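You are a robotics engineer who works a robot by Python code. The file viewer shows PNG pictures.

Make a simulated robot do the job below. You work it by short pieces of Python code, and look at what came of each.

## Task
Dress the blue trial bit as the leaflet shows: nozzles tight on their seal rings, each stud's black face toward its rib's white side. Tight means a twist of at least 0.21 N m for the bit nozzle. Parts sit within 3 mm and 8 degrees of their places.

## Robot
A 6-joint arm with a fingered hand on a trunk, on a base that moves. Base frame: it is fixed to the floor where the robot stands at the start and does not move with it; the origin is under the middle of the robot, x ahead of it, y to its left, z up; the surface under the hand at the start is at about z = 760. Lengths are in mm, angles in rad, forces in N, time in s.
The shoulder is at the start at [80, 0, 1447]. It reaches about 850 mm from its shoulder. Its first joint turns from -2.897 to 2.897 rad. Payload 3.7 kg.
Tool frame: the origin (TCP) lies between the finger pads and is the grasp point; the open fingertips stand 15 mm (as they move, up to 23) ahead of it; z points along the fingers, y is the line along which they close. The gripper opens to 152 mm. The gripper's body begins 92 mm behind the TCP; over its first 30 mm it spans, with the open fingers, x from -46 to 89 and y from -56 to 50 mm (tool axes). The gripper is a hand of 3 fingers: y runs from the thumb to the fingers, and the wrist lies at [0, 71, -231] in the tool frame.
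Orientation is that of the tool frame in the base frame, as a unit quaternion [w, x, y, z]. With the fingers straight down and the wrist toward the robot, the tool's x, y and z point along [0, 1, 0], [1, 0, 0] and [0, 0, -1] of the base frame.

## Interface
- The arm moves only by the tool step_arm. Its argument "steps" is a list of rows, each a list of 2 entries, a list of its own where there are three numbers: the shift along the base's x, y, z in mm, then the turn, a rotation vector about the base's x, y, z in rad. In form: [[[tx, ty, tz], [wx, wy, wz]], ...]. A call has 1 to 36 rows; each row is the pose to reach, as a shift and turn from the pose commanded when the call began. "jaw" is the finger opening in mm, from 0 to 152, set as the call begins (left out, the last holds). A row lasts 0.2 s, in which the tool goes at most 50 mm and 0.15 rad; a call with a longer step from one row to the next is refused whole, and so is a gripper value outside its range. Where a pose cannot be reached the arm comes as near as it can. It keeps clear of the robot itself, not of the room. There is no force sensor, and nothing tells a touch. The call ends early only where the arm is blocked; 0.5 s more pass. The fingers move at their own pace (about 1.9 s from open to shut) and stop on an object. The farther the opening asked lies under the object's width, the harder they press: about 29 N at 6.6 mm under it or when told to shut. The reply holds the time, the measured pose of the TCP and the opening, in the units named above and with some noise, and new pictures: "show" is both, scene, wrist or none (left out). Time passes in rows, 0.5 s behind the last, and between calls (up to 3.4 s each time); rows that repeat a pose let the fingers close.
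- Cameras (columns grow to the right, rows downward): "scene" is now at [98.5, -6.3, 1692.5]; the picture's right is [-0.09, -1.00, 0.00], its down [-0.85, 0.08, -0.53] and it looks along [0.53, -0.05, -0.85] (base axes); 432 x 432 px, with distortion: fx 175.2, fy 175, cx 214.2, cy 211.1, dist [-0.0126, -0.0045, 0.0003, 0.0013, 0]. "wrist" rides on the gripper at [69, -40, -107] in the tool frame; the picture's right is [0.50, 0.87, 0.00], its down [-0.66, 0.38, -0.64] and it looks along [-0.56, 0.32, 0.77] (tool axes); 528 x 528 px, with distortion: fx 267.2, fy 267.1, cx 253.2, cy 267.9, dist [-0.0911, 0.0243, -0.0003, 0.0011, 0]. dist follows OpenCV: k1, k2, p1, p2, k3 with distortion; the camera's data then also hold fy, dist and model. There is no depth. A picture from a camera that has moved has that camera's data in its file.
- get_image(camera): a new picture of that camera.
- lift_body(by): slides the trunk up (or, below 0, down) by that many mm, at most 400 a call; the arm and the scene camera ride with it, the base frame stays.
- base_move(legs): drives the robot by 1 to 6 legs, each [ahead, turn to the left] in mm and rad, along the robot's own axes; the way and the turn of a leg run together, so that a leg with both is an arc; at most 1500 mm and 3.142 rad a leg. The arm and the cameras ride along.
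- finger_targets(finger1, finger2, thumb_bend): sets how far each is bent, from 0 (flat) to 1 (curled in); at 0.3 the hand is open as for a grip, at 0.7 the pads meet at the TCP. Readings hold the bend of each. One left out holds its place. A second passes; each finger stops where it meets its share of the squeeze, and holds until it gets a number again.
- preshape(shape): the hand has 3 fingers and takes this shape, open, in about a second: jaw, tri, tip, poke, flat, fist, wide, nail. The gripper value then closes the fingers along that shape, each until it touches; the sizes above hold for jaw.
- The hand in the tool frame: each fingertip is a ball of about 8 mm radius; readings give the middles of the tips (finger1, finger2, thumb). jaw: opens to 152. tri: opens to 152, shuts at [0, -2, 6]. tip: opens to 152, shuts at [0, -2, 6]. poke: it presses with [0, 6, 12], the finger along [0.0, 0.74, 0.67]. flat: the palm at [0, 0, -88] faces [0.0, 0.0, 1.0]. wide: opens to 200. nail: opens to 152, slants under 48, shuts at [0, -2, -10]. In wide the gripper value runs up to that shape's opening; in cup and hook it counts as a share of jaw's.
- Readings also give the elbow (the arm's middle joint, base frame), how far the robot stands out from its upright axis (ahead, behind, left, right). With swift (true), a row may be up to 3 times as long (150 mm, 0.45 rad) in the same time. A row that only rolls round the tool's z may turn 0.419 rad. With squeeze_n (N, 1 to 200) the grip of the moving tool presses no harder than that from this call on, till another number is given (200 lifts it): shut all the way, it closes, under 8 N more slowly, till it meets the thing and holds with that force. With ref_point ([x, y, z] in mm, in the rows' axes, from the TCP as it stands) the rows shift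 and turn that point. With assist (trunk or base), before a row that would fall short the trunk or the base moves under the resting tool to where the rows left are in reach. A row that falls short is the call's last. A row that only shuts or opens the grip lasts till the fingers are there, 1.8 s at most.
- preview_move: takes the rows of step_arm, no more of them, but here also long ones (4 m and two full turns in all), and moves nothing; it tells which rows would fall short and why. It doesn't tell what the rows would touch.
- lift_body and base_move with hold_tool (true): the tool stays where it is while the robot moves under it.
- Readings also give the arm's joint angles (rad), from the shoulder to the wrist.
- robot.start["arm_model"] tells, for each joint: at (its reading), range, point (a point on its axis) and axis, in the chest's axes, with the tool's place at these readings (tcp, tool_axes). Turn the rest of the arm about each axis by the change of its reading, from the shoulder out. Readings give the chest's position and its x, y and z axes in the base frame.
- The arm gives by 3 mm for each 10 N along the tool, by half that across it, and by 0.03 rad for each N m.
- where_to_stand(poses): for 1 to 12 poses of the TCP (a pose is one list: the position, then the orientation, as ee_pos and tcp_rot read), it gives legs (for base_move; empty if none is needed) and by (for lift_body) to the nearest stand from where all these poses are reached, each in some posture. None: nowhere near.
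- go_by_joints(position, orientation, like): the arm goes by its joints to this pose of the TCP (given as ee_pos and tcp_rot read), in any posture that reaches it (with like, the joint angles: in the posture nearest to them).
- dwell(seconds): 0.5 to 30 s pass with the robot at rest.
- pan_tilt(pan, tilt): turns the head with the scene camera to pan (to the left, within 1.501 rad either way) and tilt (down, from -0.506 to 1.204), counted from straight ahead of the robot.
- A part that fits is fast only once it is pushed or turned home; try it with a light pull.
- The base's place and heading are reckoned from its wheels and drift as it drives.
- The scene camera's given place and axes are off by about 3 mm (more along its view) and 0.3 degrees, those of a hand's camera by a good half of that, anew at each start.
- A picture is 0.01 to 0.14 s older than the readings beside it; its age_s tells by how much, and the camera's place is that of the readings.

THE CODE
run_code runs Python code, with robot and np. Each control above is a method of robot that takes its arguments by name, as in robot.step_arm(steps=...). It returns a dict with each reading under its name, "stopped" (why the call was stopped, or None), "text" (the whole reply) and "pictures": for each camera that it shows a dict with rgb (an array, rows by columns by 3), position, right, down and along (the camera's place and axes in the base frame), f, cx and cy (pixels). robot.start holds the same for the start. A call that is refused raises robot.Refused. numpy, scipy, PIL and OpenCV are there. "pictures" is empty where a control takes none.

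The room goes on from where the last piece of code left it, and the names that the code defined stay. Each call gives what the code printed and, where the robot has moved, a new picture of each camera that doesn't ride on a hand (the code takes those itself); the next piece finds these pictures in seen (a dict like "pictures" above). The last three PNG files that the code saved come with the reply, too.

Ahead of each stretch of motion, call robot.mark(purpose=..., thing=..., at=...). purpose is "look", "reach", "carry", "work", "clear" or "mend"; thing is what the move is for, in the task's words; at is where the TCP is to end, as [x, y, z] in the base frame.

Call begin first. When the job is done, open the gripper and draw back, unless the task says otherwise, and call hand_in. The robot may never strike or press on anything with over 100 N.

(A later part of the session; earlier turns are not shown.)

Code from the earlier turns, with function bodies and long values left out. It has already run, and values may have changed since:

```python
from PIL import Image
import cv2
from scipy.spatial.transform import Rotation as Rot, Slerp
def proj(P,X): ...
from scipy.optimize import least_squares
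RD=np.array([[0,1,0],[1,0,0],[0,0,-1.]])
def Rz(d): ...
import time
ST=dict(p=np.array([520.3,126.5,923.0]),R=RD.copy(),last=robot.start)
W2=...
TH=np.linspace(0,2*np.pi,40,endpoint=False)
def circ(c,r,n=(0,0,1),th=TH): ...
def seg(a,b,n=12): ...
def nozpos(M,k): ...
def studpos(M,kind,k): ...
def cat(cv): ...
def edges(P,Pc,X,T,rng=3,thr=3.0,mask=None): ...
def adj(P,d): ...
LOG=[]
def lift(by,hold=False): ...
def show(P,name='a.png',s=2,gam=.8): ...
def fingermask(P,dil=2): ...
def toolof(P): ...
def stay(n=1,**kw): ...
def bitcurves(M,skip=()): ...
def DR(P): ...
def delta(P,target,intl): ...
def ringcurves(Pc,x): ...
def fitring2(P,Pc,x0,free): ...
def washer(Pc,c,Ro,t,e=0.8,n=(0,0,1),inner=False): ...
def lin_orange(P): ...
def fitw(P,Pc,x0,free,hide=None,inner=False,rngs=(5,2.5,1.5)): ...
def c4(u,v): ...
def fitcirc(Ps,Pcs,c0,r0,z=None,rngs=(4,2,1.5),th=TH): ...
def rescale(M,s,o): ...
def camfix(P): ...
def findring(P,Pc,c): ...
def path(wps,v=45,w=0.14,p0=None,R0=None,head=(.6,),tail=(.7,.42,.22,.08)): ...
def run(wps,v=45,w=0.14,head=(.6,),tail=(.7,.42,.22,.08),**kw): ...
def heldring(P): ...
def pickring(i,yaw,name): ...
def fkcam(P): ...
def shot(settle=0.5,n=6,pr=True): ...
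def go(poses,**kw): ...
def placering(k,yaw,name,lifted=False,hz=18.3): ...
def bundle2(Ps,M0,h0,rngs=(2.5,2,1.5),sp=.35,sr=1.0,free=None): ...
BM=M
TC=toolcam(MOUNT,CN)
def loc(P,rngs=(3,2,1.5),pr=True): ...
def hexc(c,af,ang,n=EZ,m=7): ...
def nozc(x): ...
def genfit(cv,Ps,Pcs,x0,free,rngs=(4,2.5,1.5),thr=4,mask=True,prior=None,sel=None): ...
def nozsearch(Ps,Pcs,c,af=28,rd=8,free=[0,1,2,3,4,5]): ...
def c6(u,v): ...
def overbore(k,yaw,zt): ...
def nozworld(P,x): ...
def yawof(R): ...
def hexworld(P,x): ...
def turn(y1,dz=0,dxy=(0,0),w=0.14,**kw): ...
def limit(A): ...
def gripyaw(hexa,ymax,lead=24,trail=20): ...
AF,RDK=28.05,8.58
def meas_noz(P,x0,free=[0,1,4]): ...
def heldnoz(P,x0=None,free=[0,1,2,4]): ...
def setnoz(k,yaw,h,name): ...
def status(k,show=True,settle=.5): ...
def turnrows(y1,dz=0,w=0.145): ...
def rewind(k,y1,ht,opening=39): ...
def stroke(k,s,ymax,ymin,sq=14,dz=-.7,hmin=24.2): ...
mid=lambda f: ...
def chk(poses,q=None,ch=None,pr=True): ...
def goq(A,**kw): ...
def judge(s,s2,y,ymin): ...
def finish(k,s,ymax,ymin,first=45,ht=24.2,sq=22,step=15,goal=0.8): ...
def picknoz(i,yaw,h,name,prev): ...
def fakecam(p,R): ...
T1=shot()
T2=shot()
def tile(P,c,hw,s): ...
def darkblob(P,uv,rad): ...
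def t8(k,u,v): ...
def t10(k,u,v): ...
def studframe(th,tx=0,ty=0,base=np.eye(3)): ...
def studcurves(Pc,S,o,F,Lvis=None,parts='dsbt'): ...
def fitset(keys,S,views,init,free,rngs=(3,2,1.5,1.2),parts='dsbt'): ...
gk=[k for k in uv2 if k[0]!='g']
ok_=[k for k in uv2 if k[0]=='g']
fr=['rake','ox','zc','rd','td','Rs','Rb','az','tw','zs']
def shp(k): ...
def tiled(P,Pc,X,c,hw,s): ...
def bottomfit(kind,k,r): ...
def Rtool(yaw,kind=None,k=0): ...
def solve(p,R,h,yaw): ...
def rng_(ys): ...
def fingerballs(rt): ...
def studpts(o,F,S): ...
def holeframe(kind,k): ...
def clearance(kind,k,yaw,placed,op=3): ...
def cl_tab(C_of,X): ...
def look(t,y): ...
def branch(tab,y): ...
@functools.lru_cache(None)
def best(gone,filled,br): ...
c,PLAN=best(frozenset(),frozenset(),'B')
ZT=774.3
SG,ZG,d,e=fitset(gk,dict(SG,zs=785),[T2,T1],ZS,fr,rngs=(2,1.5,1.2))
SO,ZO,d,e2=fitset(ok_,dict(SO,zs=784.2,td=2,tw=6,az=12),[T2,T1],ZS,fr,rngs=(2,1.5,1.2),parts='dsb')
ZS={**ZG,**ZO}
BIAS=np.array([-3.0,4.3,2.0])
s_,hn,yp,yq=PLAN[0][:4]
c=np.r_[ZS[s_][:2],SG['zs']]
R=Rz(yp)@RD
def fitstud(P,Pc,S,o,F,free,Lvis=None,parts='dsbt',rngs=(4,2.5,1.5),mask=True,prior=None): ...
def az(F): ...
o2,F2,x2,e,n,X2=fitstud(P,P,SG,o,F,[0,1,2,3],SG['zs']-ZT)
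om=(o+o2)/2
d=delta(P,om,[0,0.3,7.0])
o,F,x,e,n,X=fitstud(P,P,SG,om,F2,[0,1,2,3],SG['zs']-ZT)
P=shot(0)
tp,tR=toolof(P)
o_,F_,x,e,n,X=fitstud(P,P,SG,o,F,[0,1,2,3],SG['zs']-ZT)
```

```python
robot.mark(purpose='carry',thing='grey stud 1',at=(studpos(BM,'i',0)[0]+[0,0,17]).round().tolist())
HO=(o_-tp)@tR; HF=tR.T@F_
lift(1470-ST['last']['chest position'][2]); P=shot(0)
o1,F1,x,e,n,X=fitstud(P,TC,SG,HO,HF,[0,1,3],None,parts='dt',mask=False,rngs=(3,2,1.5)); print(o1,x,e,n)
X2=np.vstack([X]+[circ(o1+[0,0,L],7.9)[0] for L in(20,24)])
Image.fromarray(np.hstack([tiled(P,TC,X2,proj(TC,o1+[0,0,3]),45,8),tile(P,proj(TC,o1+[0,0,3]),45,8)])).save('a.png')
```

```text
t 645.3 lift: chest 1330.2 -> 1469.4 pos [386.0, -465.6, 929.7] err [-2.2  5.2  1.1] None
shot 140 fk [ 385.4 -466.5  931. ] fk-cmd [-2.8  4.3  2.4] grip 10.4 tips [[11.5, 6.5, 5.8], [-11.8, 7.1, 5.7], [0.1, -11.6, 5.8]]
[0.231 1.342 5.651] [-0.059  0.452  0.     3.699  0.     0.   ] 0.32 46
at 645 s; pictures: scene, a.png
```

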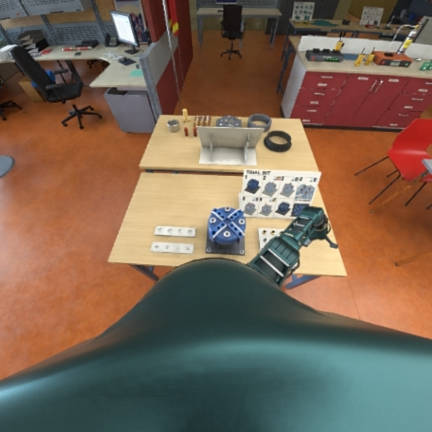

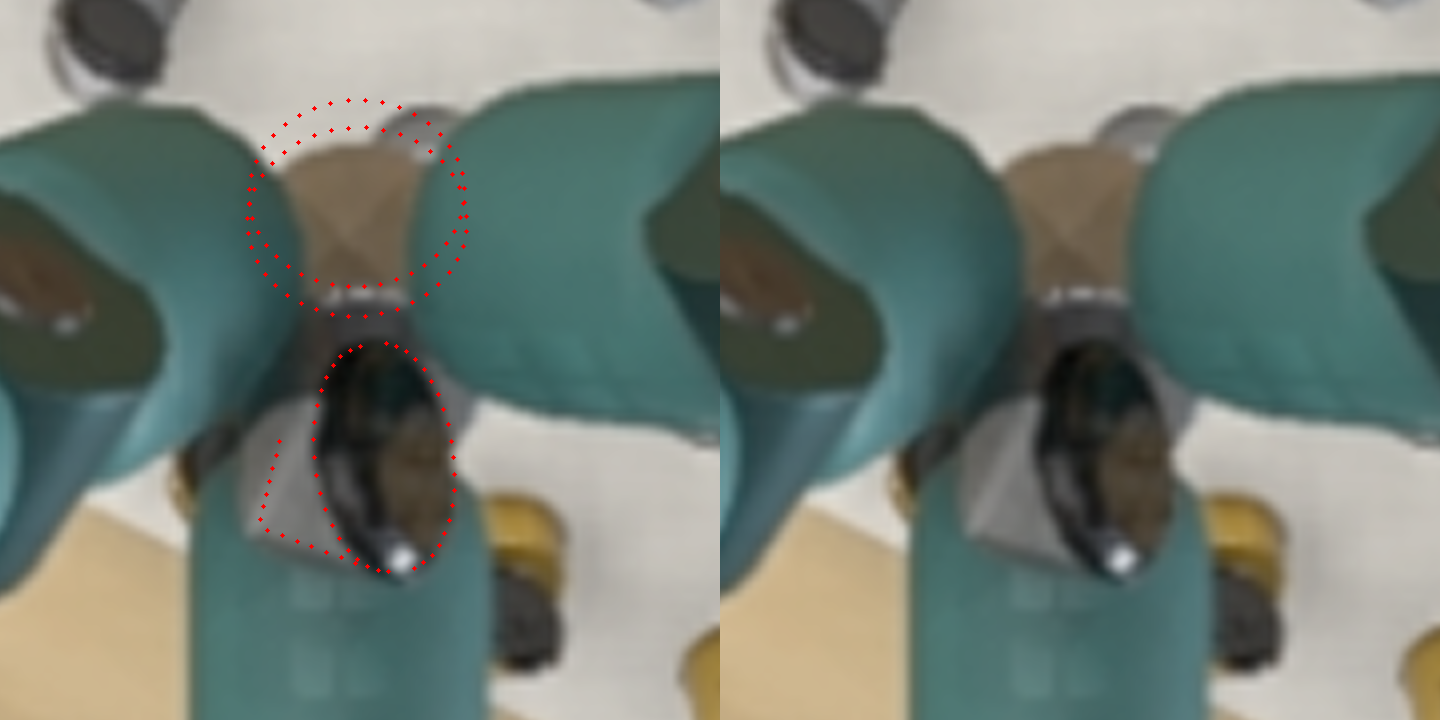

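```python
def fitset2(obs,S,init,free,rngs=(2,1.5,1.2),parts='dsbt'):
    """obs: list of (picture,[stud keys])"""
    S=dict(S); n=len(free); keys=sorted({k for P,ks in obs for k in ks}); m=len(keys)
    x=np.r_[[S[k] for k in free],np.concatenate([init[k] for k in keys]),np.zeros(3*len(obs))]
    def un(x): return dict(S,**dict(zip(free,x))),dict(zip(keys,x[n:n+3*m].reshape(-1,3))),x[n+3*m:].reshape(-1,3)
    def allc(x,j):
        S_,Z,D=un(x); Pc=adj(obs[j][0],np.r_[D[j],0,0,0]); cs=[studcurves(Pc,S_,np.r_[Z[k][:2],S_['zs']],Rz(Z[k][2]),S_['zs']-ZT,parts) for k in obs[j][1]]
        return Pc,np.vstack([a for a,b in cs]),np.vstack([b for a,b in cs])
    for rng in rngs:
        E=[edges(obs[j][0],*allc(x,j),rng,4,fingermask(obs[j][0],2)) for j in range(len(obs))]
        def f(x):
            o=[]
            for j,e in enumerate(E):
                Pc,X,T=allc(x,j); o.append(((proj(Pc,X)-e[0])*e[1]).sum(1)[e[2]]*(2 if len(obs[j][1])<3 else 1))
            D=un(x)[2]; return np.r_[np.concatenate(o),D[1:].ravel()*.5,D[0]*10]
        r=least_squares(f,x,loss='cauchy',f_scale=.4,max_nfev=15); x=r.x
    return un(x)+(np.median(np.abs(r.fun)),)
Sx,Zx,D,e=fitset2([(T2,gk),(T1,gk),(LOG[137],['n3']),(LOG[138],['n3']),(W2,['m0'])][:4],SG,ZS,fr+['ax'],rngs=(3,2,1.5,1.2)); print({k:round(float(v),2) for k,v in Sx.items()},D,e,{k:round(v[2],1) for k,v in Zx.items()})
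ims=[]
for i,j in((137,2),(138,3)):
    Pc=adj(LOG[i],np.r_[D[j],0,0,0]); o=np.r_[Zx['n3'][:2],Sx['zs']]; ims.append(tiled(LOG[i],Pc,studcurves(Pc,Sx,o,Rz(Zx['n3'][2]),Sx['zs']-ZT)[0],proj(Pc,o+[0,0,3]),35,10))
    print(az(fitstud(LOG[i],Pc,Sx,o,Rz(Zx['n3'][2]),[0,1,3],Sx['zs']-ZT,rngs=(2,1.5))[1]))
Image.fromarray(np.hstack(ims)).save('a.png'); show(LOG[140],'b.png')
```

```text
{'rake': 20.25, 'ox': 1.57, 'zc': 8.57, 'rd': 7.0, 'td': 2.1, 'Rs': 7.84, 'Rb': 9.08, 'R': 7.9, 'ax': 8.24, 'az': 11.28, 'tl': 4.5, 'tw': -2.97, 'zs': 784.59} [[ 0.002 -0.    -0.001]
 [ 0.108  0.013  0.764]
 [-1.356  0.04  -0.683]
 [-1.108  0.148 -0.264]] 0.169383391362839 {'m0': np.float64(194.0), 'm1': np.float64(137.6), 'm2': np.float64(150.0), 'm3': np.float64(171.6), 'n0': np.float64(173.3), 'n1': np.float64(180.9), 'n2': np.float64(194.0), 'n3': np.float64(136.6)}
136.93035928998262
138.50267051499975
at 645 s; pictures: a.png, b.png
```

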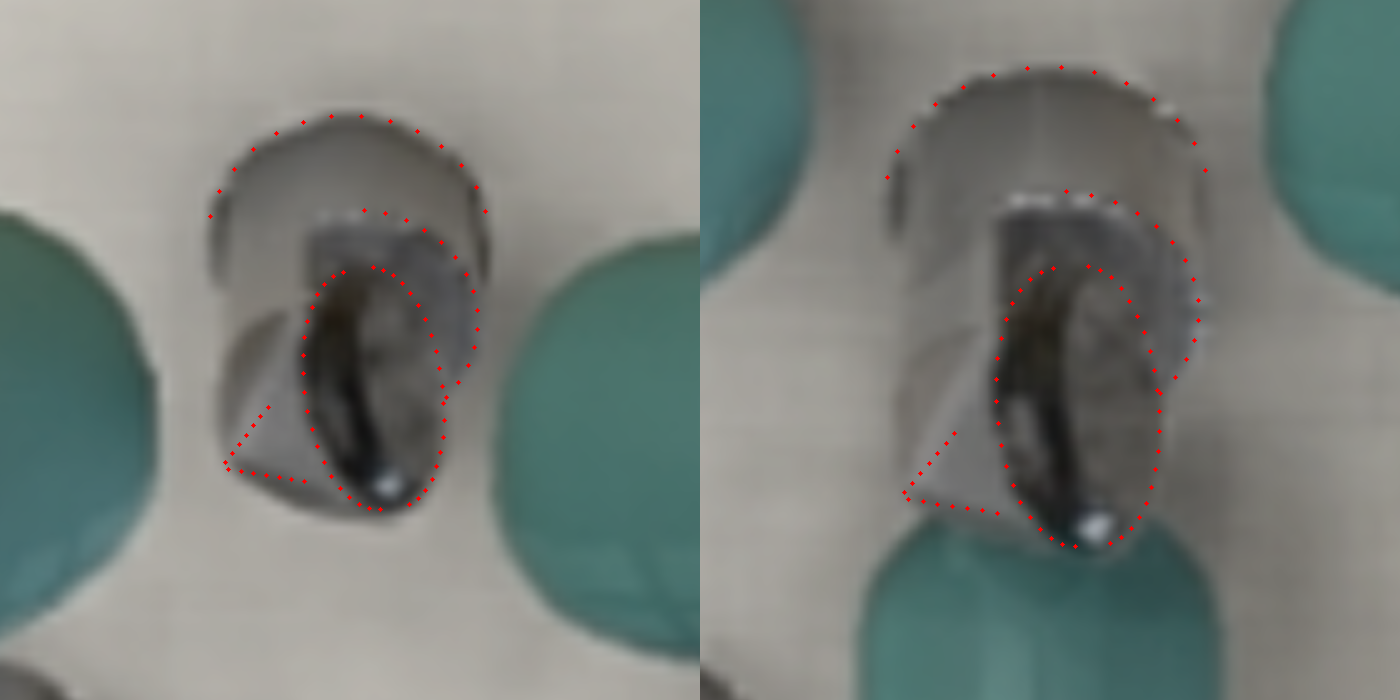

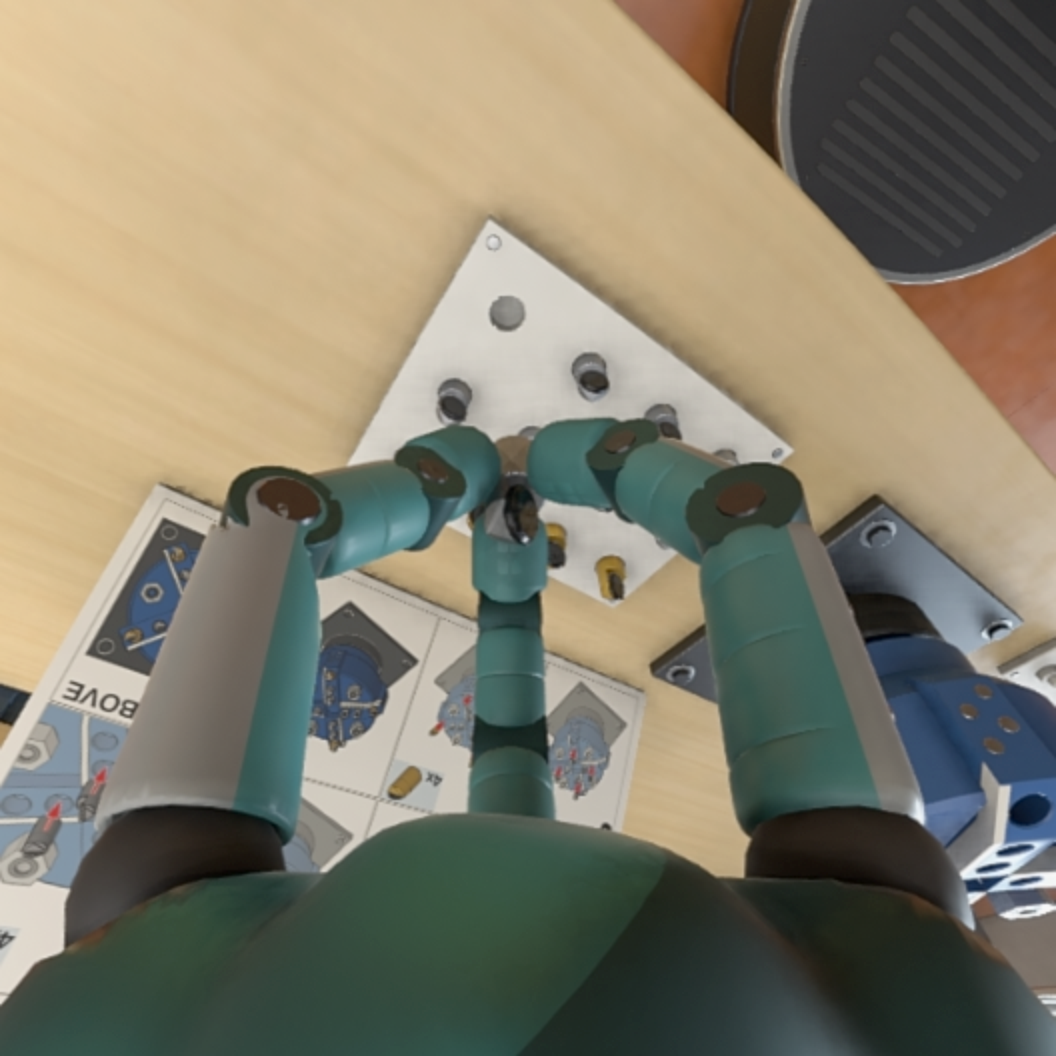

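```python
SG=dict(Sx,ax=7.9,az=11.0,tl=4.5,tw=5.4,zs=784.8); LS=17.8
for k in Zx: ZS[k][2]=Zx[k][2]
bitcurves0=bitcurves
def bitcurves(M,skip=()):
    out=bitcurves0(M,skip)
    for k in range(4): out['n%d'%k]=circ(nozpos(M,k)+[0,0,19.75],RDK)
    return out
SKIP=()
def pathto(pre,R,zc=996):
    p=ST['p'].copy(); Rm=Slerp([0,1],Rot.from_matrix([ST['R'],R])); f=np.clip((-262-p[1])/(pre[1]-p[1]),.2,.6)
    return [(np.r_[p[:2]+(pre-p)[:2]*f,zc],Rm(f).as_matrix()),(np.r_[p[:2]+(pre-p)[:2]*.96,zc-3],Rm(.97).as_matrix()),(pre,R)]
def heldstud(P,S,o,F,L,free=[0,1,3],rngs=(2.5,1.5)):
    def fr_(x): return o+x[:3],F@Rot.from_rotvec([x[4],x[5],0]).as_matrix()@Rz(x[3])
    def cv(x):
        o_,F_=fr_(x); a=studcurves(TC,S,o_,F_,None,'dt'); v=TC['position']-o_; ac=np.arctan2(v@F_[:,1],v@F_[:,0]); an=ac+np.radians(np.linspace(-32,32,12))
        C=o_-F_[:,2]*L+S['R']*(np.cos(an)[:,None]*F_[:,0]+np.sin(an)[:,None]*F_[:,1]); T=-np.sin(an)[:,None]*F_[:,0]+np.cos(an)[:,None]*F_[:,1]
        return np.vstack([a[0],C]),np.vstack([a[1],T])
    x,e,n=genfit(cv,[P],[TC],np.zeros(6),free,rngs=rngs,mask=False,prior=lambda z:np.r_[z[4:6]*12,(o+z[:3]-[0,.6,0])[:2]*.4])
    return fr_(x)+(x,e,n,cv(x)[0])
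hp,HFr=holeframe('i',0); R=Rz(74)@RD; pre=hp-BIAS+[0,0,6+LS+2+7]
run(pathto(pre,R)); P=shot(); Pc=loc(P)
ho,hF,x,e,n,X=heldstud(P,SG,o1,F1,LS,[0,1,2,3,4,5]); print(ho,x,e,n); tp,tR=toolof(Pc)
bot=ho-hF[:,2]*(LS+1); d=delta(P,hp,bot); print('bottom in tool',bot,'move',d,'face',az(tR@hF))
im=tiled(P,TC,X,(254,245),60,8)
for q in proj(Pc,cat(bitcurves(BM))[0]): cv2.circle(im,(int(round((q[0]-194)*8)),int(round((q[1]-185)*8))),2,(255,255,0),-1)
Image.fromarray(im).save('a.png')
```

```text
t 648.1 fk [539.8 -87.2 980.3] err [-3.8  4.5  2.2] [0.  0.1 0.2] grip 10.4 q [ 0.04  0.58  1.16 -0.71 -1.85 -1.5 ] h 1469.3 
shot 141 fk [540.2 -87.1 980.8] fk-cmd [-3.5  4.5  2.7] grip 10.4 tips [[11.5, 6.5, 5.8], [-11.8, 7.1, 5.7], [0.1, -11.6, 5.8]]
loc [-0.27 -0.04 -0.8   1.68 -1.42  0.06] med 0.23 inl 325 / 364
[-0.483  1.66   6.949] [-0.714  0.318  1.298 -0.113  0.013 -0.005] 0.22 57
bottom in tool [-0.322  1.522 25.748] move [-0.153 -1.795 -7.105] face 130.05764335242495
at 649 s; pictures: scene, a.png
```

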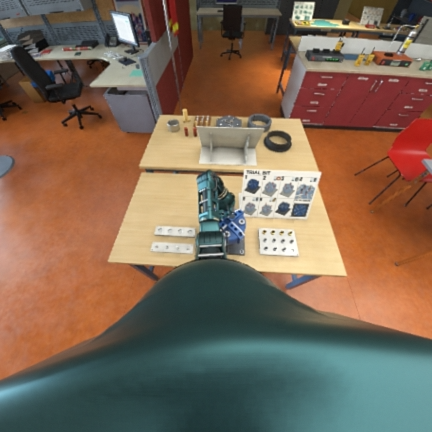

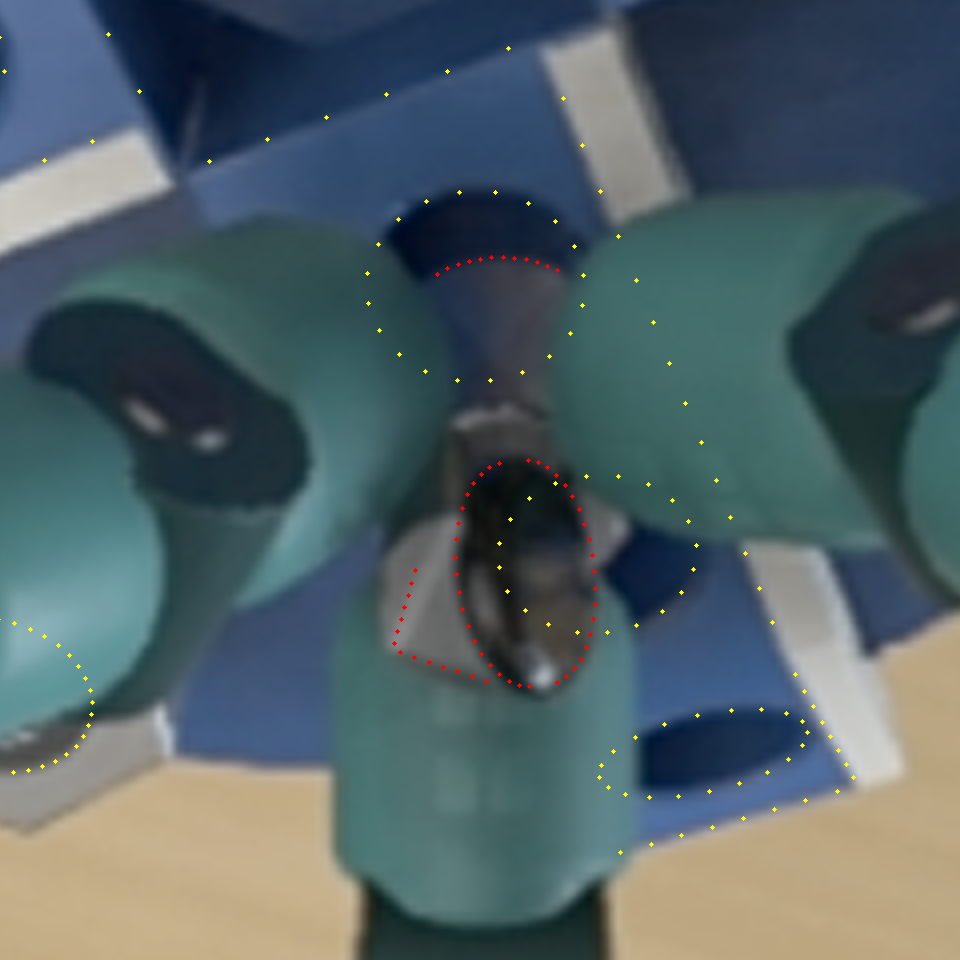

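```python
R=Rz(72.8)@RD; p=ST['p']+[0.4,-1.7,0]; dz=(BM['zr']+18)-tp[2]; print(dz)
go([(p+[0,0,dz*f],R) for f in(.15,.35,.5,.65,.8,.93,1)])
P=shot(); Pc=loc(P); tp,tR=toolof(Pc); ho2,hF2,x,e,n,X=heldstud(P,SG,ho,hF,LS,[0,1,3]); print(ho2,x,e,n,'tool-hole',tp-hp,'stud-hole',tp+tR@ho2-hp,'face',az(tR@hF2))
def viewbit(P,Pc,X=None,Xc=None,c=(254,245),hw=60,s=8):
    im=tile(P,c,hw,s) if X is None else tiled(P,Xc,X,c,hw,s)
    for q in proj(Pc,cat(bitcurves(BM))[0]):
        if np.abs(q).max()<2000: cv2.circle(im,(int(round((q[0]-c[0]+hw)*s)),int(round((q[1]-c[1]+hw)*s))),1,(255,255,0),-1)
    return im
Image.fromarray(viewbit(P,Pc,X,TC)).save('a.png')
```

```text
-14.84921834754141
t 650.1 fk [542.4 -88.7 969.1] err [-1.6  4.7  5.8] [ 0.  -0.  -0.1] grip 10.8 q [ 0.04  0.59  1.09 -0.7  -1.82 -1.44] h 1468.3 
shot 142 fk [542.3 -89.6 969. ] fk-cmd [-1.8  3.7  5.7] grip 10.9 tips [[12.3, 7.0, 5.8], [-11.8, 7.1, 5.7], [0.1, -11.6, 5.8]]
loc [-2.04  0.67  1.37  0.26 -2.63  1.93] med 0.24 inl 321 / 387
[-0.58   1.898  6.949] [-0.097  0.237  0.    -0.467  0.     0.   ] 0.3 43 tool-hole [-0.192 -1.407 23.248] stud-hole [ 0.948  0.239 16.304] face 128.02192986126204
at 651 s; pictures: scene, a.png
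```

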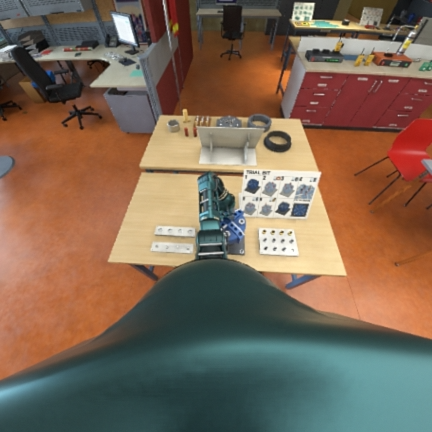

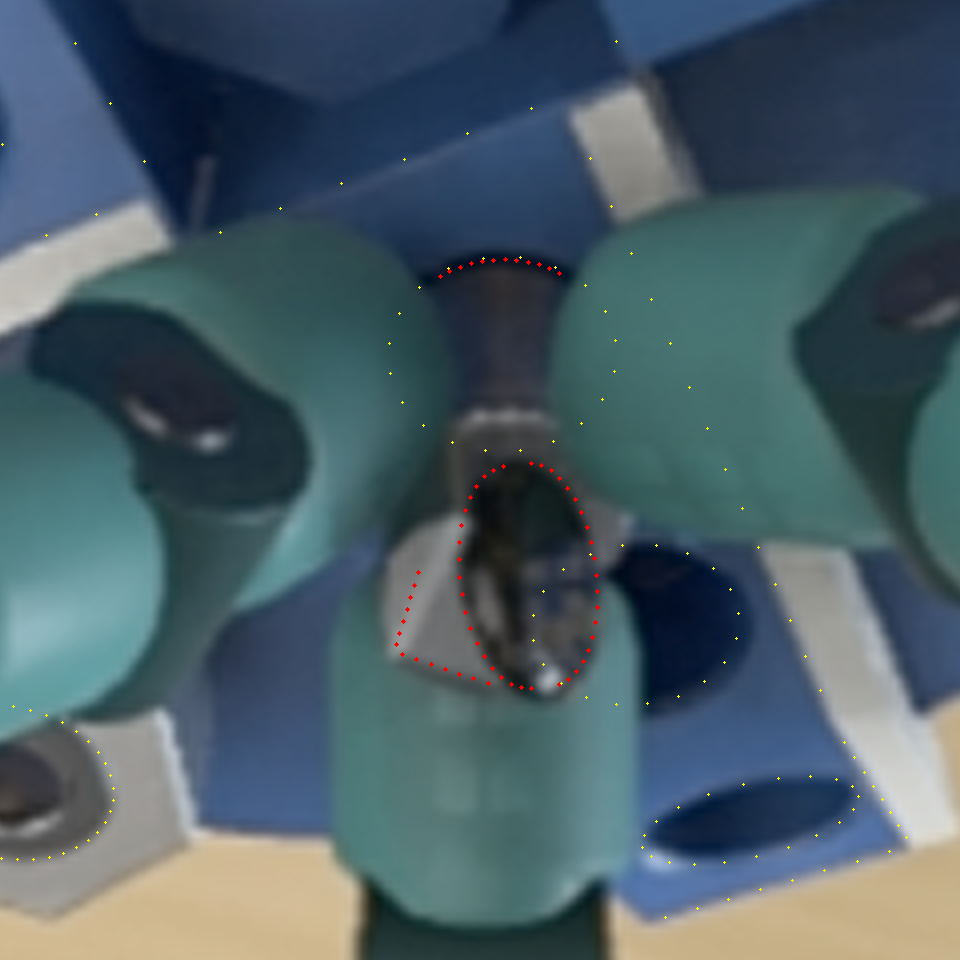

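```python
def studstat(hp,S,ho,hF,L,show=True,settle=0):
    P=shot(settle,pr=False); Pc=loc(P,pr=False); tp,tR=toolof(Pc); o,F,x,e,n,X=fitstud(P,TC,S,ho,hF,[0,1,3],None,parts='dt',mask=False,rngs=(3,2,1.5))
    w=tp+tR@o; v=w-Pc['position']; v/=np.linalg.norm(v); t=((hp-w)[:2]@v[:2])/(v[:2]@v[:2]); c=w+v*t
    print('tool-hole',(tp-hp).round(1),'vis-cmd',(tp-ST['p']).round(1),'stud in tool',o.round(1),'shoulder over hole (on axis)',(c-hp).round(1),'face %.1f'%az(tR@F),'fit',e,n,'grip',ST['last']['grip_width'])
    if show: Image.fromarray(viewbit(P,Pc,X,TC)).save('a.png')
    return P,Pc,o,F
p=ST['p'].copy(); robot.mark(purpose='work',thing='grey stud 1',at=(hp+[0,0,18]).round().tolist())
go([(p+[1.8*np.cos(a),1.8*np.sin(a),1.5],R) for a in np.radians([193,283,13,103,193])]+[(p,R)])
_=studstat(hp,SG,ho2,hF2,LS)
```

```text
t 652.1 fk [540.3 -88.6 965.6] err [-3.8  4.7  2.3] [0.  0.1 0. ] grip 10.5 q [ 0.04  0.59  1.09 -0.7  -1.82 -1.44] h 1468.7 
tool-hole [-0.5 -0.9 19.1] vis-cmd [-3.9  5.1  3.1] stud in tool [-0.6  2.   6.9] shoulder over hole (on axis) [-0.2  0.6 13.3] face 128.7 fit 0.34 41 grip 10.5
at 652 s; pictures: scene, a.png
```

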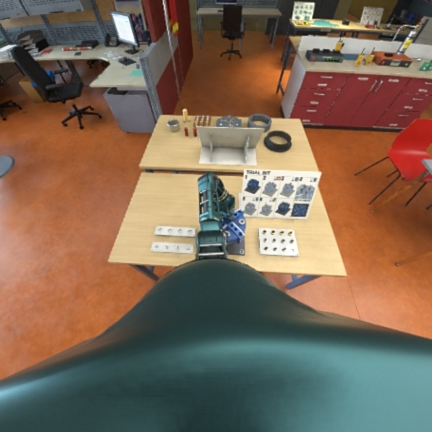

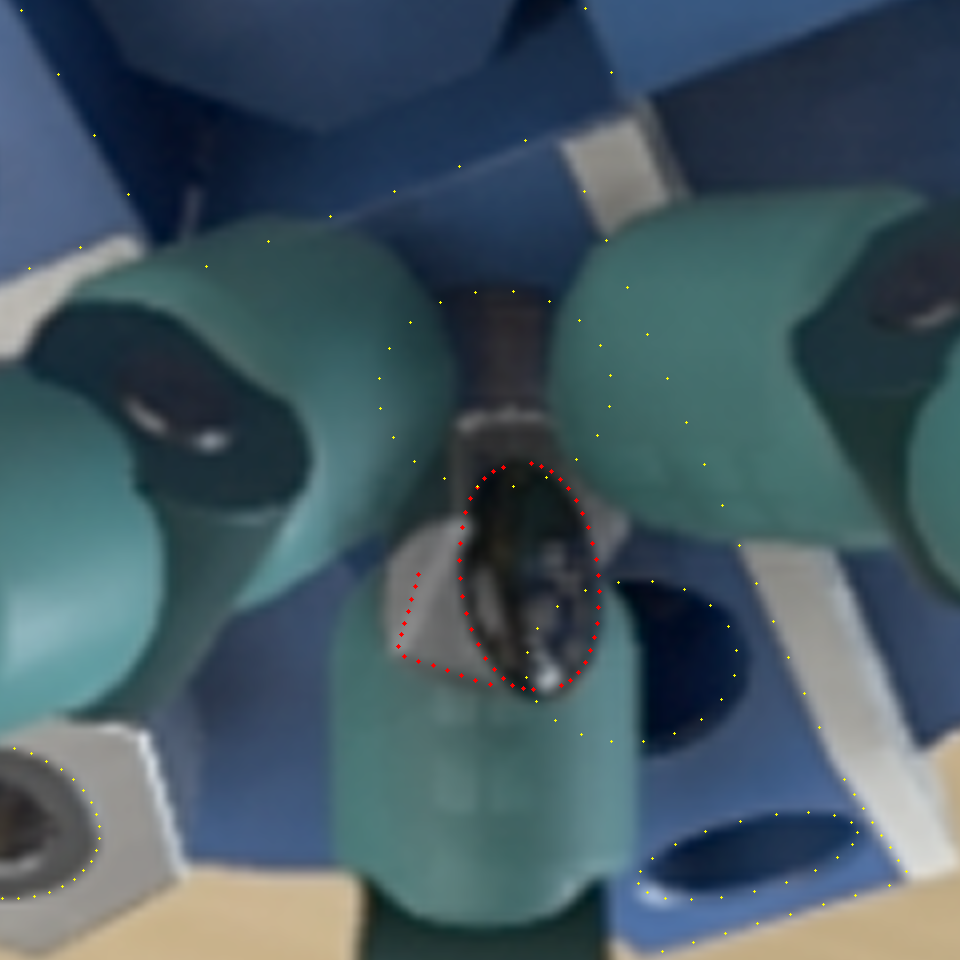

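```python
go([(ST['p']+[.3,0,-1.6],R),(ST['p']+[.3,0,-3.0],R)]); _=studstat(hp,SG,ho2,hF2,LS,show=False)
stay(1,jaw=22); P=shot(0,pr=False); Pc=loc(P,pr=False)
def inhole(P,Pc,hname,S,h0=(3,6,9,12),parts='dt',mask=True):
    hp,HF_=holeframe(hname[0],int(hname[1])); best=None
    for h in h0:
        def fr_(x): return hp+HF_@np.r_[x[2],x[3],x[0]],HF_@Rz(x[1])
        cv=lambda x:studcurves(Pc,S,*fr_(x),None,parts)
        x,e,n=genfit(cv,[P],[Pc],[h,0,0,0],[0,1],rngs=(3,2,1.5),mask=mask)
        if best is None or n>best[2]: best=(x,e,n,cv(x)[0])
    print(hname,'shoulder height %.1f turn %.1f'%tuple(best[0][:2]),best[1:3]); return best
b=inhole(P,Pc,'i0',SG,parts='dst'); Image.fromarray(np.hstack([viewbit(P,Pc,b[3],Pc,hw=45),tile(P,(254,245),45,8)])).save('a.png')
```

```text
t 652.8 fk [541.3 -89.9 964.9] err [-3.   3.5  4.6] [-0.   0.1 -0.1] grip 10.5 q [ 0.04  0.59  1.08 -0.7  -1.81 -1.44] h 1468.7 
tool-hole [-0.3 -1.3 17.7] vis-cmd [-4.   4.7  4.7] stud in tool [-0.7  2.2  6.9] shoulder over hole (on axis) [-0.1  0.3 12.4] face 130.2 fit 0.25 42 grip 10.5
t 654.4 fk [540.9 -89.5 963.2] err [-3.4  3.8  2.9] [ 0.1  0.1 -0.1] grip 21.9 q [ 0.04  0.59  1.07 -0.69 -1.81 -1.43] h 1468.6 
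i0 shoulder height 2.4 turn 0.4 (0.24, 19)
at 655 s; pictures: scene, a.png
```

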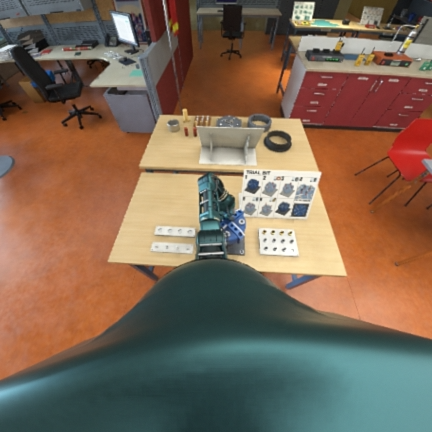

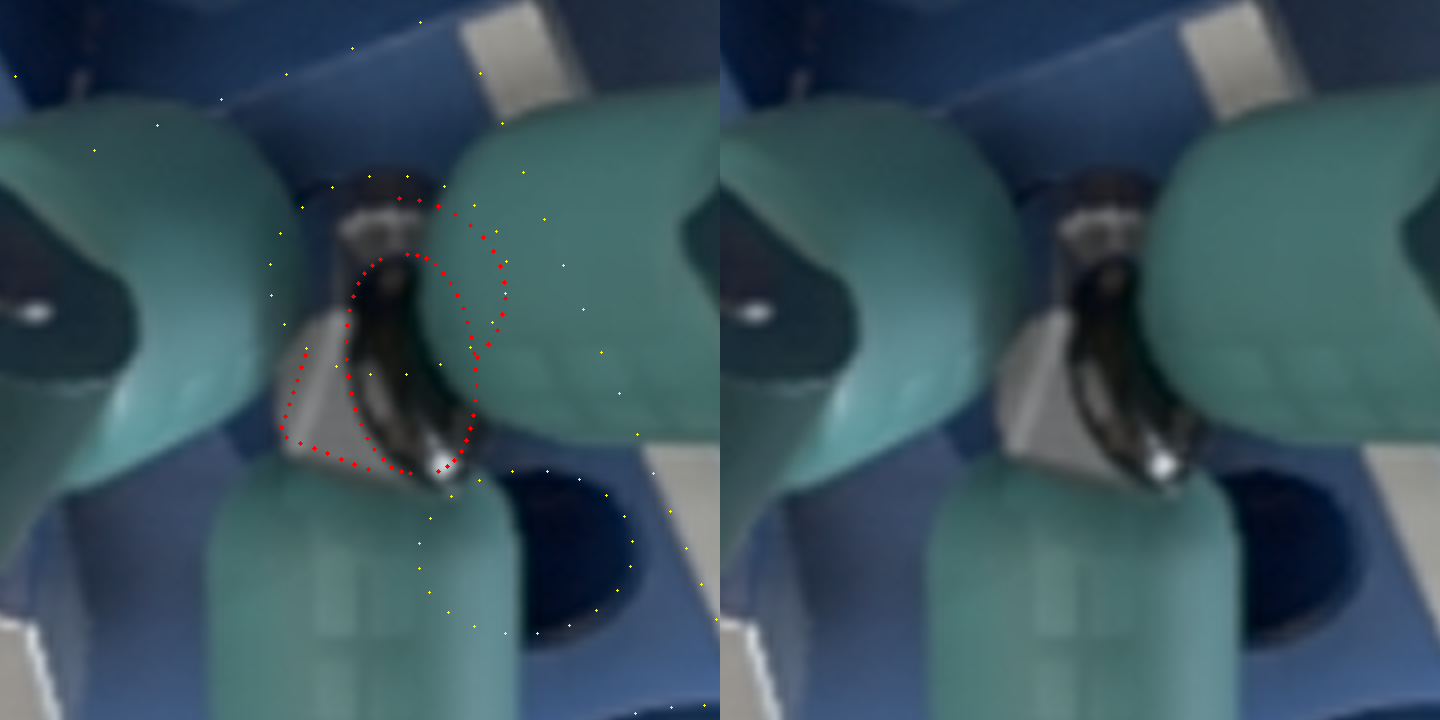

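```python
robot.mark(purpose='clear',thing='grey stud 1',at=(hp+[0,0,42]).round().tolist())
p=ST['p'].copy(); go([(p+[0,0,z],R) for z in(4,12,21,26,27)],jaw=27)
P=shot(pr=False); Pc=loc(P); b=inhole(P,Pc,'i0',SG,parts='dst')
Image.fromarray(np.hstack([viewbit(P,Pc,b[3],Pc,c=proj(Pc,hp+[0,0,8]),hw=35,s=10),tile(P,proj(Pc,hp+[0,0,8]),35,10)])).save('a.png')
```

```text
t 655.8 fk [542.  -88.5 989.3] err [-2.4  4.9  2.1] [ 0.1 -0.1 -0. ] grip 27.0 q [ 0.04  0.59  1.17 -0.71 -1.88 -1.5 ] h 1468.0 
loc [-0.39 -0.07  1.1   0.5  -3.32 -0.57] med 0.21 inl 352 / 394
i0 shoulder height 4.3 turn 9.0 (0.49, 44)
at 656 s; pictures: scene, a.png
```

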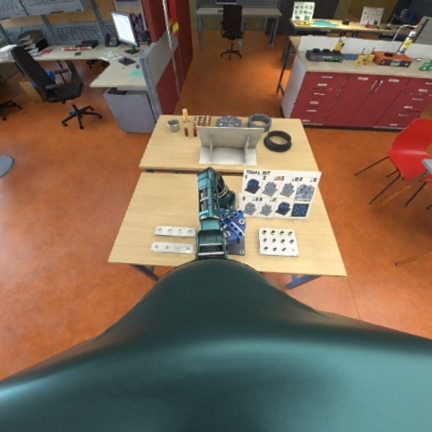

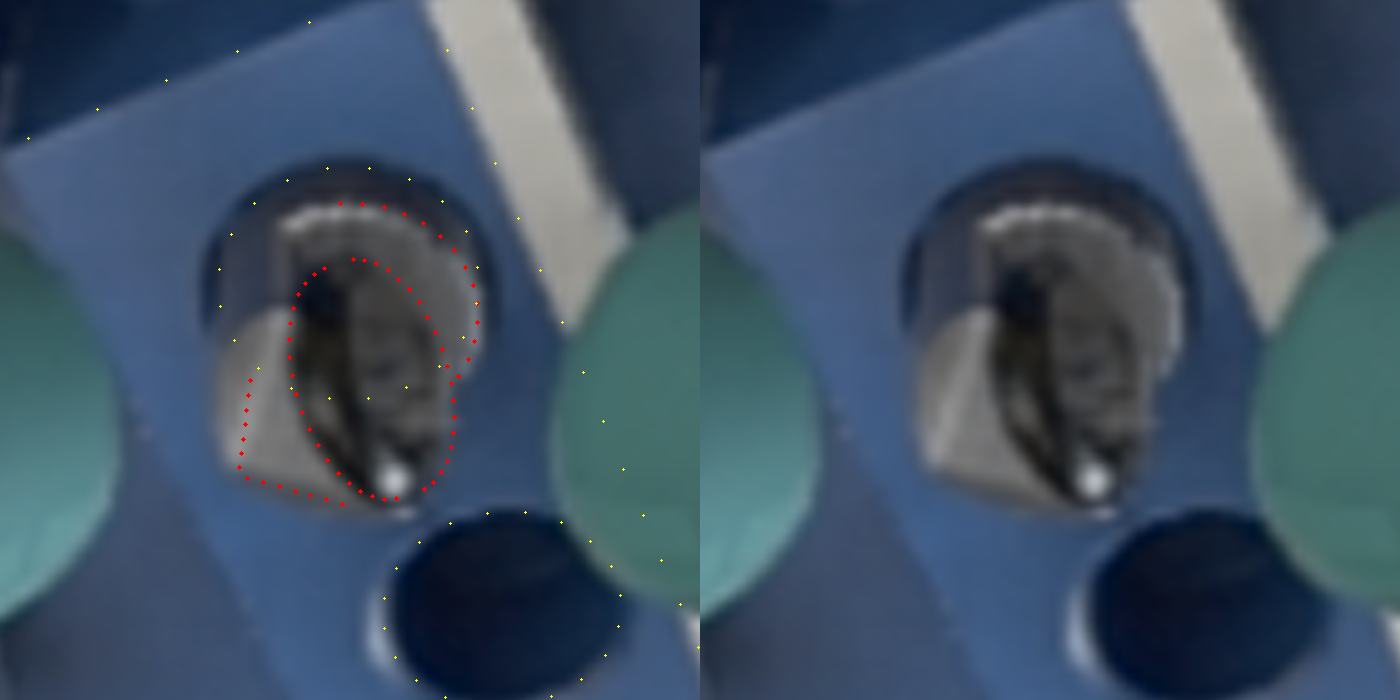

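```python
PI0=P; PcI0=Pc
def studcurves2(Pc,S,o,F,sh=True):
    cam=Pc['position']; ex,ey,ez=F.T; out=[]
    rk=np.radians(S['rake']); n=ex*np.cos(rk)+ez*np.sin(rk); c=o+ex*S['ox']+ez*S['zc']; up=ez*np.cos(rk)-ex*np.sin(rk)
    C,T=studcurves(Pc,S,o,F,None,'d'); V=(cam-c)/np.linalg.norm(cam-c); front=V@n>0
    # hide disc points that lie behind the backing
    W=(cam-C); W/=np.linalg.norm(W,axis=1)[:,None]; hid=np.zeros(len(C),bool)
    for t in np.arange(1,14,1.):
        L=(C+W*t-o)@F; hid|=(L[:,0]<S['ox']-S['td']/2-(L[:,2]-S['zc'])*np.tan(rk)-.3)&(np.hypot(L[:,0],L[:,1])<S['R'])&(L[:,2]<S['az']-.3)
    vis=[~hid]; out.append((C,T))
    th=TH; Cf=c+n*S['td']/2+S['rf']*(np.cos(th)[:,None]*ey+np.sin(th)[:,None]*up); Tf=-np.sin(th)[:,None]*ey+np.cos(th)[:,None]*up
    out.append((Cf,Tf)); vis.append((((Cf-c-n*S['td']/2)/S['rf'])@V>.35)&(V@n>.12))
    ap=o-ex*S['ax']+ez*S['az']
    for sg in(-1,1):
        out.append(seg(ap,ap+ex*S['tl']+ey*sg*S['tw']+ez*S['tz'],8)); vis.append(np.ones(8,bool))
    a=np.radians(np.linspace(-80,80,17)); Cs=o+S['Rs']*(np.cos(a)[:,None]*ex+np.sin(a)[:,None]*ey); out.append((Cs,-np.sin(a)[:,None]*ex+np.cos(a)[:,None]*ey))
    vis.append(((Cs-o)@V/S['Rs']>-.25)&sh)
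    return np.vstack([a for a,b in out]),np.vstack([b for a,b in out]),np.concatenate(vis)
def fit2(P,Pc,S,o,F,free=[0,1,2,3],rngs=(2.5,1.5,1.2),mask=True,starts=(-8,0,8),pl=1.0,sh=True):
    res=[]
    for st in starts:
        x=np.array([0,0,0,st,0,0.]); fr_=lambda x:(o+F@x[:3],F@Rot.from_rotvec([x[4],x[5],0]).as_matrix()@Rz(x[3]))
        for rng in rngs:
            X,T,vis=studcurves2(Pc,S,*fr_(x),sh); e=edges(P,Pc,X,T,rng,3,fingermask(P,1) if mask else None); ok=e[2]&vis
            def f(y):
                z=x.copy(); z[free]=y; return np.r_[((proj(Pc,studcurves2(Pc,S,*fr_(z),sh)[0])-e[0])*e[1]).sum(1)[ok],z[:2]*pl,z[4:]*12]
            r=least_squares(f,x[free],loss='cauchy',f_scale=.5); x[free]=r.x
        res.append((np.exp(-(r.fun/.5)**2).sum(),x.copy(),int(ok.sum())))
    sc_,x,n=max(res,key=lambda r:r[0]); X,T,vis=studcurves2(Pc,S,*fr_(x),sh)
    return fr_(x)+(x,round(sc_,1),n,X[vis],[round(r[1][3],1) for r in res])
def shapefit(obs,S,free,rngs=(2,1.5,1.2)):
    """obs: list of [P,Pc,o,F,group]; each has a free shift, groups share the turn"""
    gs=sorted({b[4] for b in obs}); n=len(free); m=len(gs); x=np.r_[[S[k] for k in free],np.zeros(m),np.zeros(2*len(obs))]
    def cur(x,j):
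        S_=dict(S,**dict(zip(free,x))); b=obs[j]; return studcurves2(b[1],S_,b[2]+np.r_[x[n+m+2*j:n+m+2*j+2],0],b[3]@Rz(x[n+gs.index(b[4])]))
    for rng in rngs:
        E=[]
        for j,b in enumerate(obs):
            X,T,vis=cur(x,j); e=edges(b[0],b[1],X,T,rng,3,fingermask(b[0],1)); E.append((e[0],e[1],e[2]&vis))
        f=lambda x:np.r_[np.concatenate([((proj(b[1],cur(x,j)[0])-e[0])*e[1]).sum(1)[e[2]] for j,(b,e) in enumerate(zip(obs,E))]),x[n+m:]*1.5]
        r=least_squares(f,x,loss='cauchy',f_scale=.5,max_nfev=10); x=r.x
    return dict(S,**dict(zip(free,x))),dict(zip(gs,x[n:n+m].round(1))),np.median(np.abs(r.fun))
SG.update(rf=6.7,tz=0.,td=2.6); obs=[[T2,T2,np.r_[ZS[k][:2],SG['zs']],Rz(ZS[k][2]),k] for k in gk]
for i,j in((137,2),(138,3)): obs.append([LOG[i],adj(LOG[i],np.r_[D[j],0,0,0]),np.r_[Zx['n3'][:2],SG['zs']],Rz(ZS['n3'][2]),'n3'])
hp,HF0=holeframe('i',0); obs.append([PI0,PcI0,hp+[0,0,4.2],HF0@Rz(4),'i0'])
t=time.time(); S2,dth,e=shapefit(obs,SG,['rake','ox','zc','rd','td','rf','Rs','ax','az','tw','tz']); print({k:round(float(v),2) for k,v in S2.items()},dth,e,time.time()-t)
ims=[]
for b in obs[-3:]+obs[:2]:
    o,F,x,sc_,n,X,al=fit2(b[0],b[1],S2,b[2],b[3]); print(b[4],round(az(F),1),x[:4].round(1),sc_,n,al); ims.append(tiled(b[0],b[1],X,proj(b[1],o+[0,0,5]),27,10))
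Image.fromarray(np.hstack(ims[:3])).save('a.png')
```

```text
{'rake': 16.47, 'ox': 1.52, 'zc': 8.29, 'rd': 6.82, 'td': 3.02, 'Rs': 7.82, 'Rb': 9.08, 'R': 7.9, 'ax': 8.67, 'az': 10.51, 'tl': 4.5, 'tw': 5.15, 'zs': 784.8, 'rf': 8.18, 'tz': 2.3} {'i0': np.float64(1.3), 'm0': np.float64(1.9), 'm1': np.float64(-0.2), 'm2': np.float64(-0.4), 'm3': np.float64(0.3), 'n0': np.float64(-1.1), 'n1': np.float64(0.1), 'n2': np.float64(0.2), 'n3': np.float64(-1.0)} 0.202395637664368 7.654050588607788
n3 137.0 [-0.4 -1.1 -2.3  0.4] 50.1 64 [np.float64(0.4), np.float64(0.2), np.float64(1.4)]
n3 137.4 [-0.1 -0.1 -0.5  0.8] 38.7 50 [np.float64(-7.9), np.float64(2.7), np.float64(0.8)]
i0 131.2 [-0.2  0.1  0.   1.4] 48.4 68 [np.float64(0.8), np.float64(1.4), np.float64(1.4)]
n3 135.4 [ 0.1 -0.1 -0.  -1.2] 61.0 76 [np.float64(-1.2), np.float64(-1.2), np.float64(-1.0)]
n2 194.7 [0.1 0.1 0.1 0.7] 49.2 70 [np.float64(0.2), np.float64(0.7), np.float64(0.9)]
at 656 s; pictures: a.png
```

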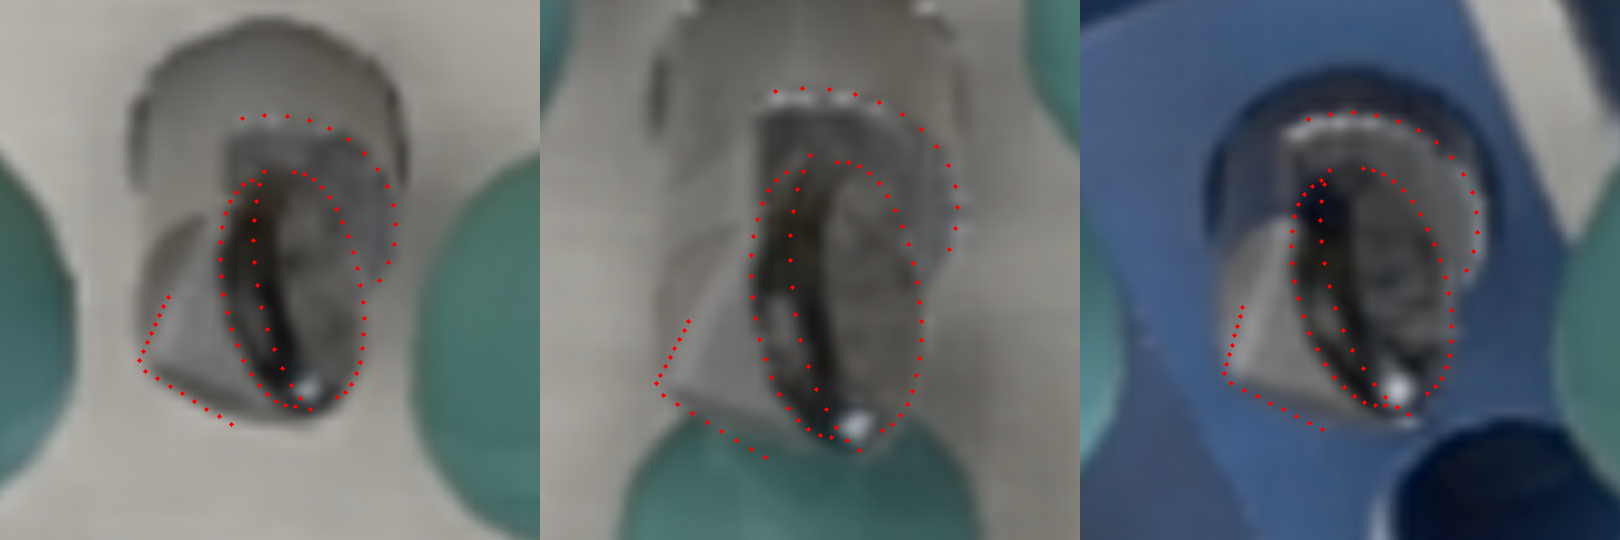

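```python
S3=dict(S2,rake=19,rf=6.3,td=3.0,ox=1.6,ax=7.9,az=10.9,tz=0.,tw=5.3)
S3,dth,e=shapefit(obs,S3,['rake','ox','zc','rd','td','rf','Rs','az','tw','tz'],rngs=(1.5,1.2,1.0)); print({k:round(float(v),2) for k,v in S3.items()},dth,e)
ims=[]
for b in obs[-3:]+obs[:3]:
    o,F,x,sc_,n,X,al=fit2(b[0],b[1],S3,b[2],b[3],rngs=(2,1.3,1.0),starts=(-5,0,5)); print(b[4],round(az(F),1),x[:4].round(1),sc_,n,np.array(al)); ims.append(tiled(b[0],b[1],X,proj(b[1],o+[0,0,5]),27,10))
Image.fromarray(np.vstack([np.hstack(ims[:3]),np.hstack(ims[3:])])).save('a.png')
```

```text
{'rake': 15.12, 'ox': 1.57, 'zc': 8.28, 'rd': 6.67, 'td': 3.46, 'Rs': 7.85, 'Rb': 9.08, 'R': 7.9, 'ax': 7.9, 'az': 12.09, 'tl': 4.5, 'tw': 4.93, 'zs': 784.8, 'rf': 5.91, 'tz': -2.46} {'i0': np.float64(-2.9), 'm0': np.float64(2.0), 'm1': np.float64(-2.1), 'm2': np.float64(-0.0), 'm3': np.float64(-1.4), 'n0': np.float64(-2.4), 'n1': np.float64(-0.7), 'n2': np.float64(1.7), 'n3': np.float64(-2.2)} 0.17207340391866235
n3 134.1 [-0.1  0.   0.1 -2.5] 54.3 65 [-2.5 -2.5 -2.5]
n3 134.3 [-0.   0.3  0.1 -2.3] 50.8 66 [-2.3 -0.3 -2.3]
i0 126.9 [-0.5 -0.1 -0.8 -2.9] 53.9 70 [-2.9 -2.7 -2.7]
n3 134.9 [-0.   0.1 -0.1 -1.7] 63.8 82 [-1.7 -1.7 -1.7]
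n2 195.4 [-0.   0.3 -2.3  1.4] 68.0 84 [1.3 1.4 1.4]
n1 180.2 [ 0.1  0.1  1.2 -0.8] 68.7 77 [-0.8 -0.8 -0.8]
at 656 s; pictures: a.png
```

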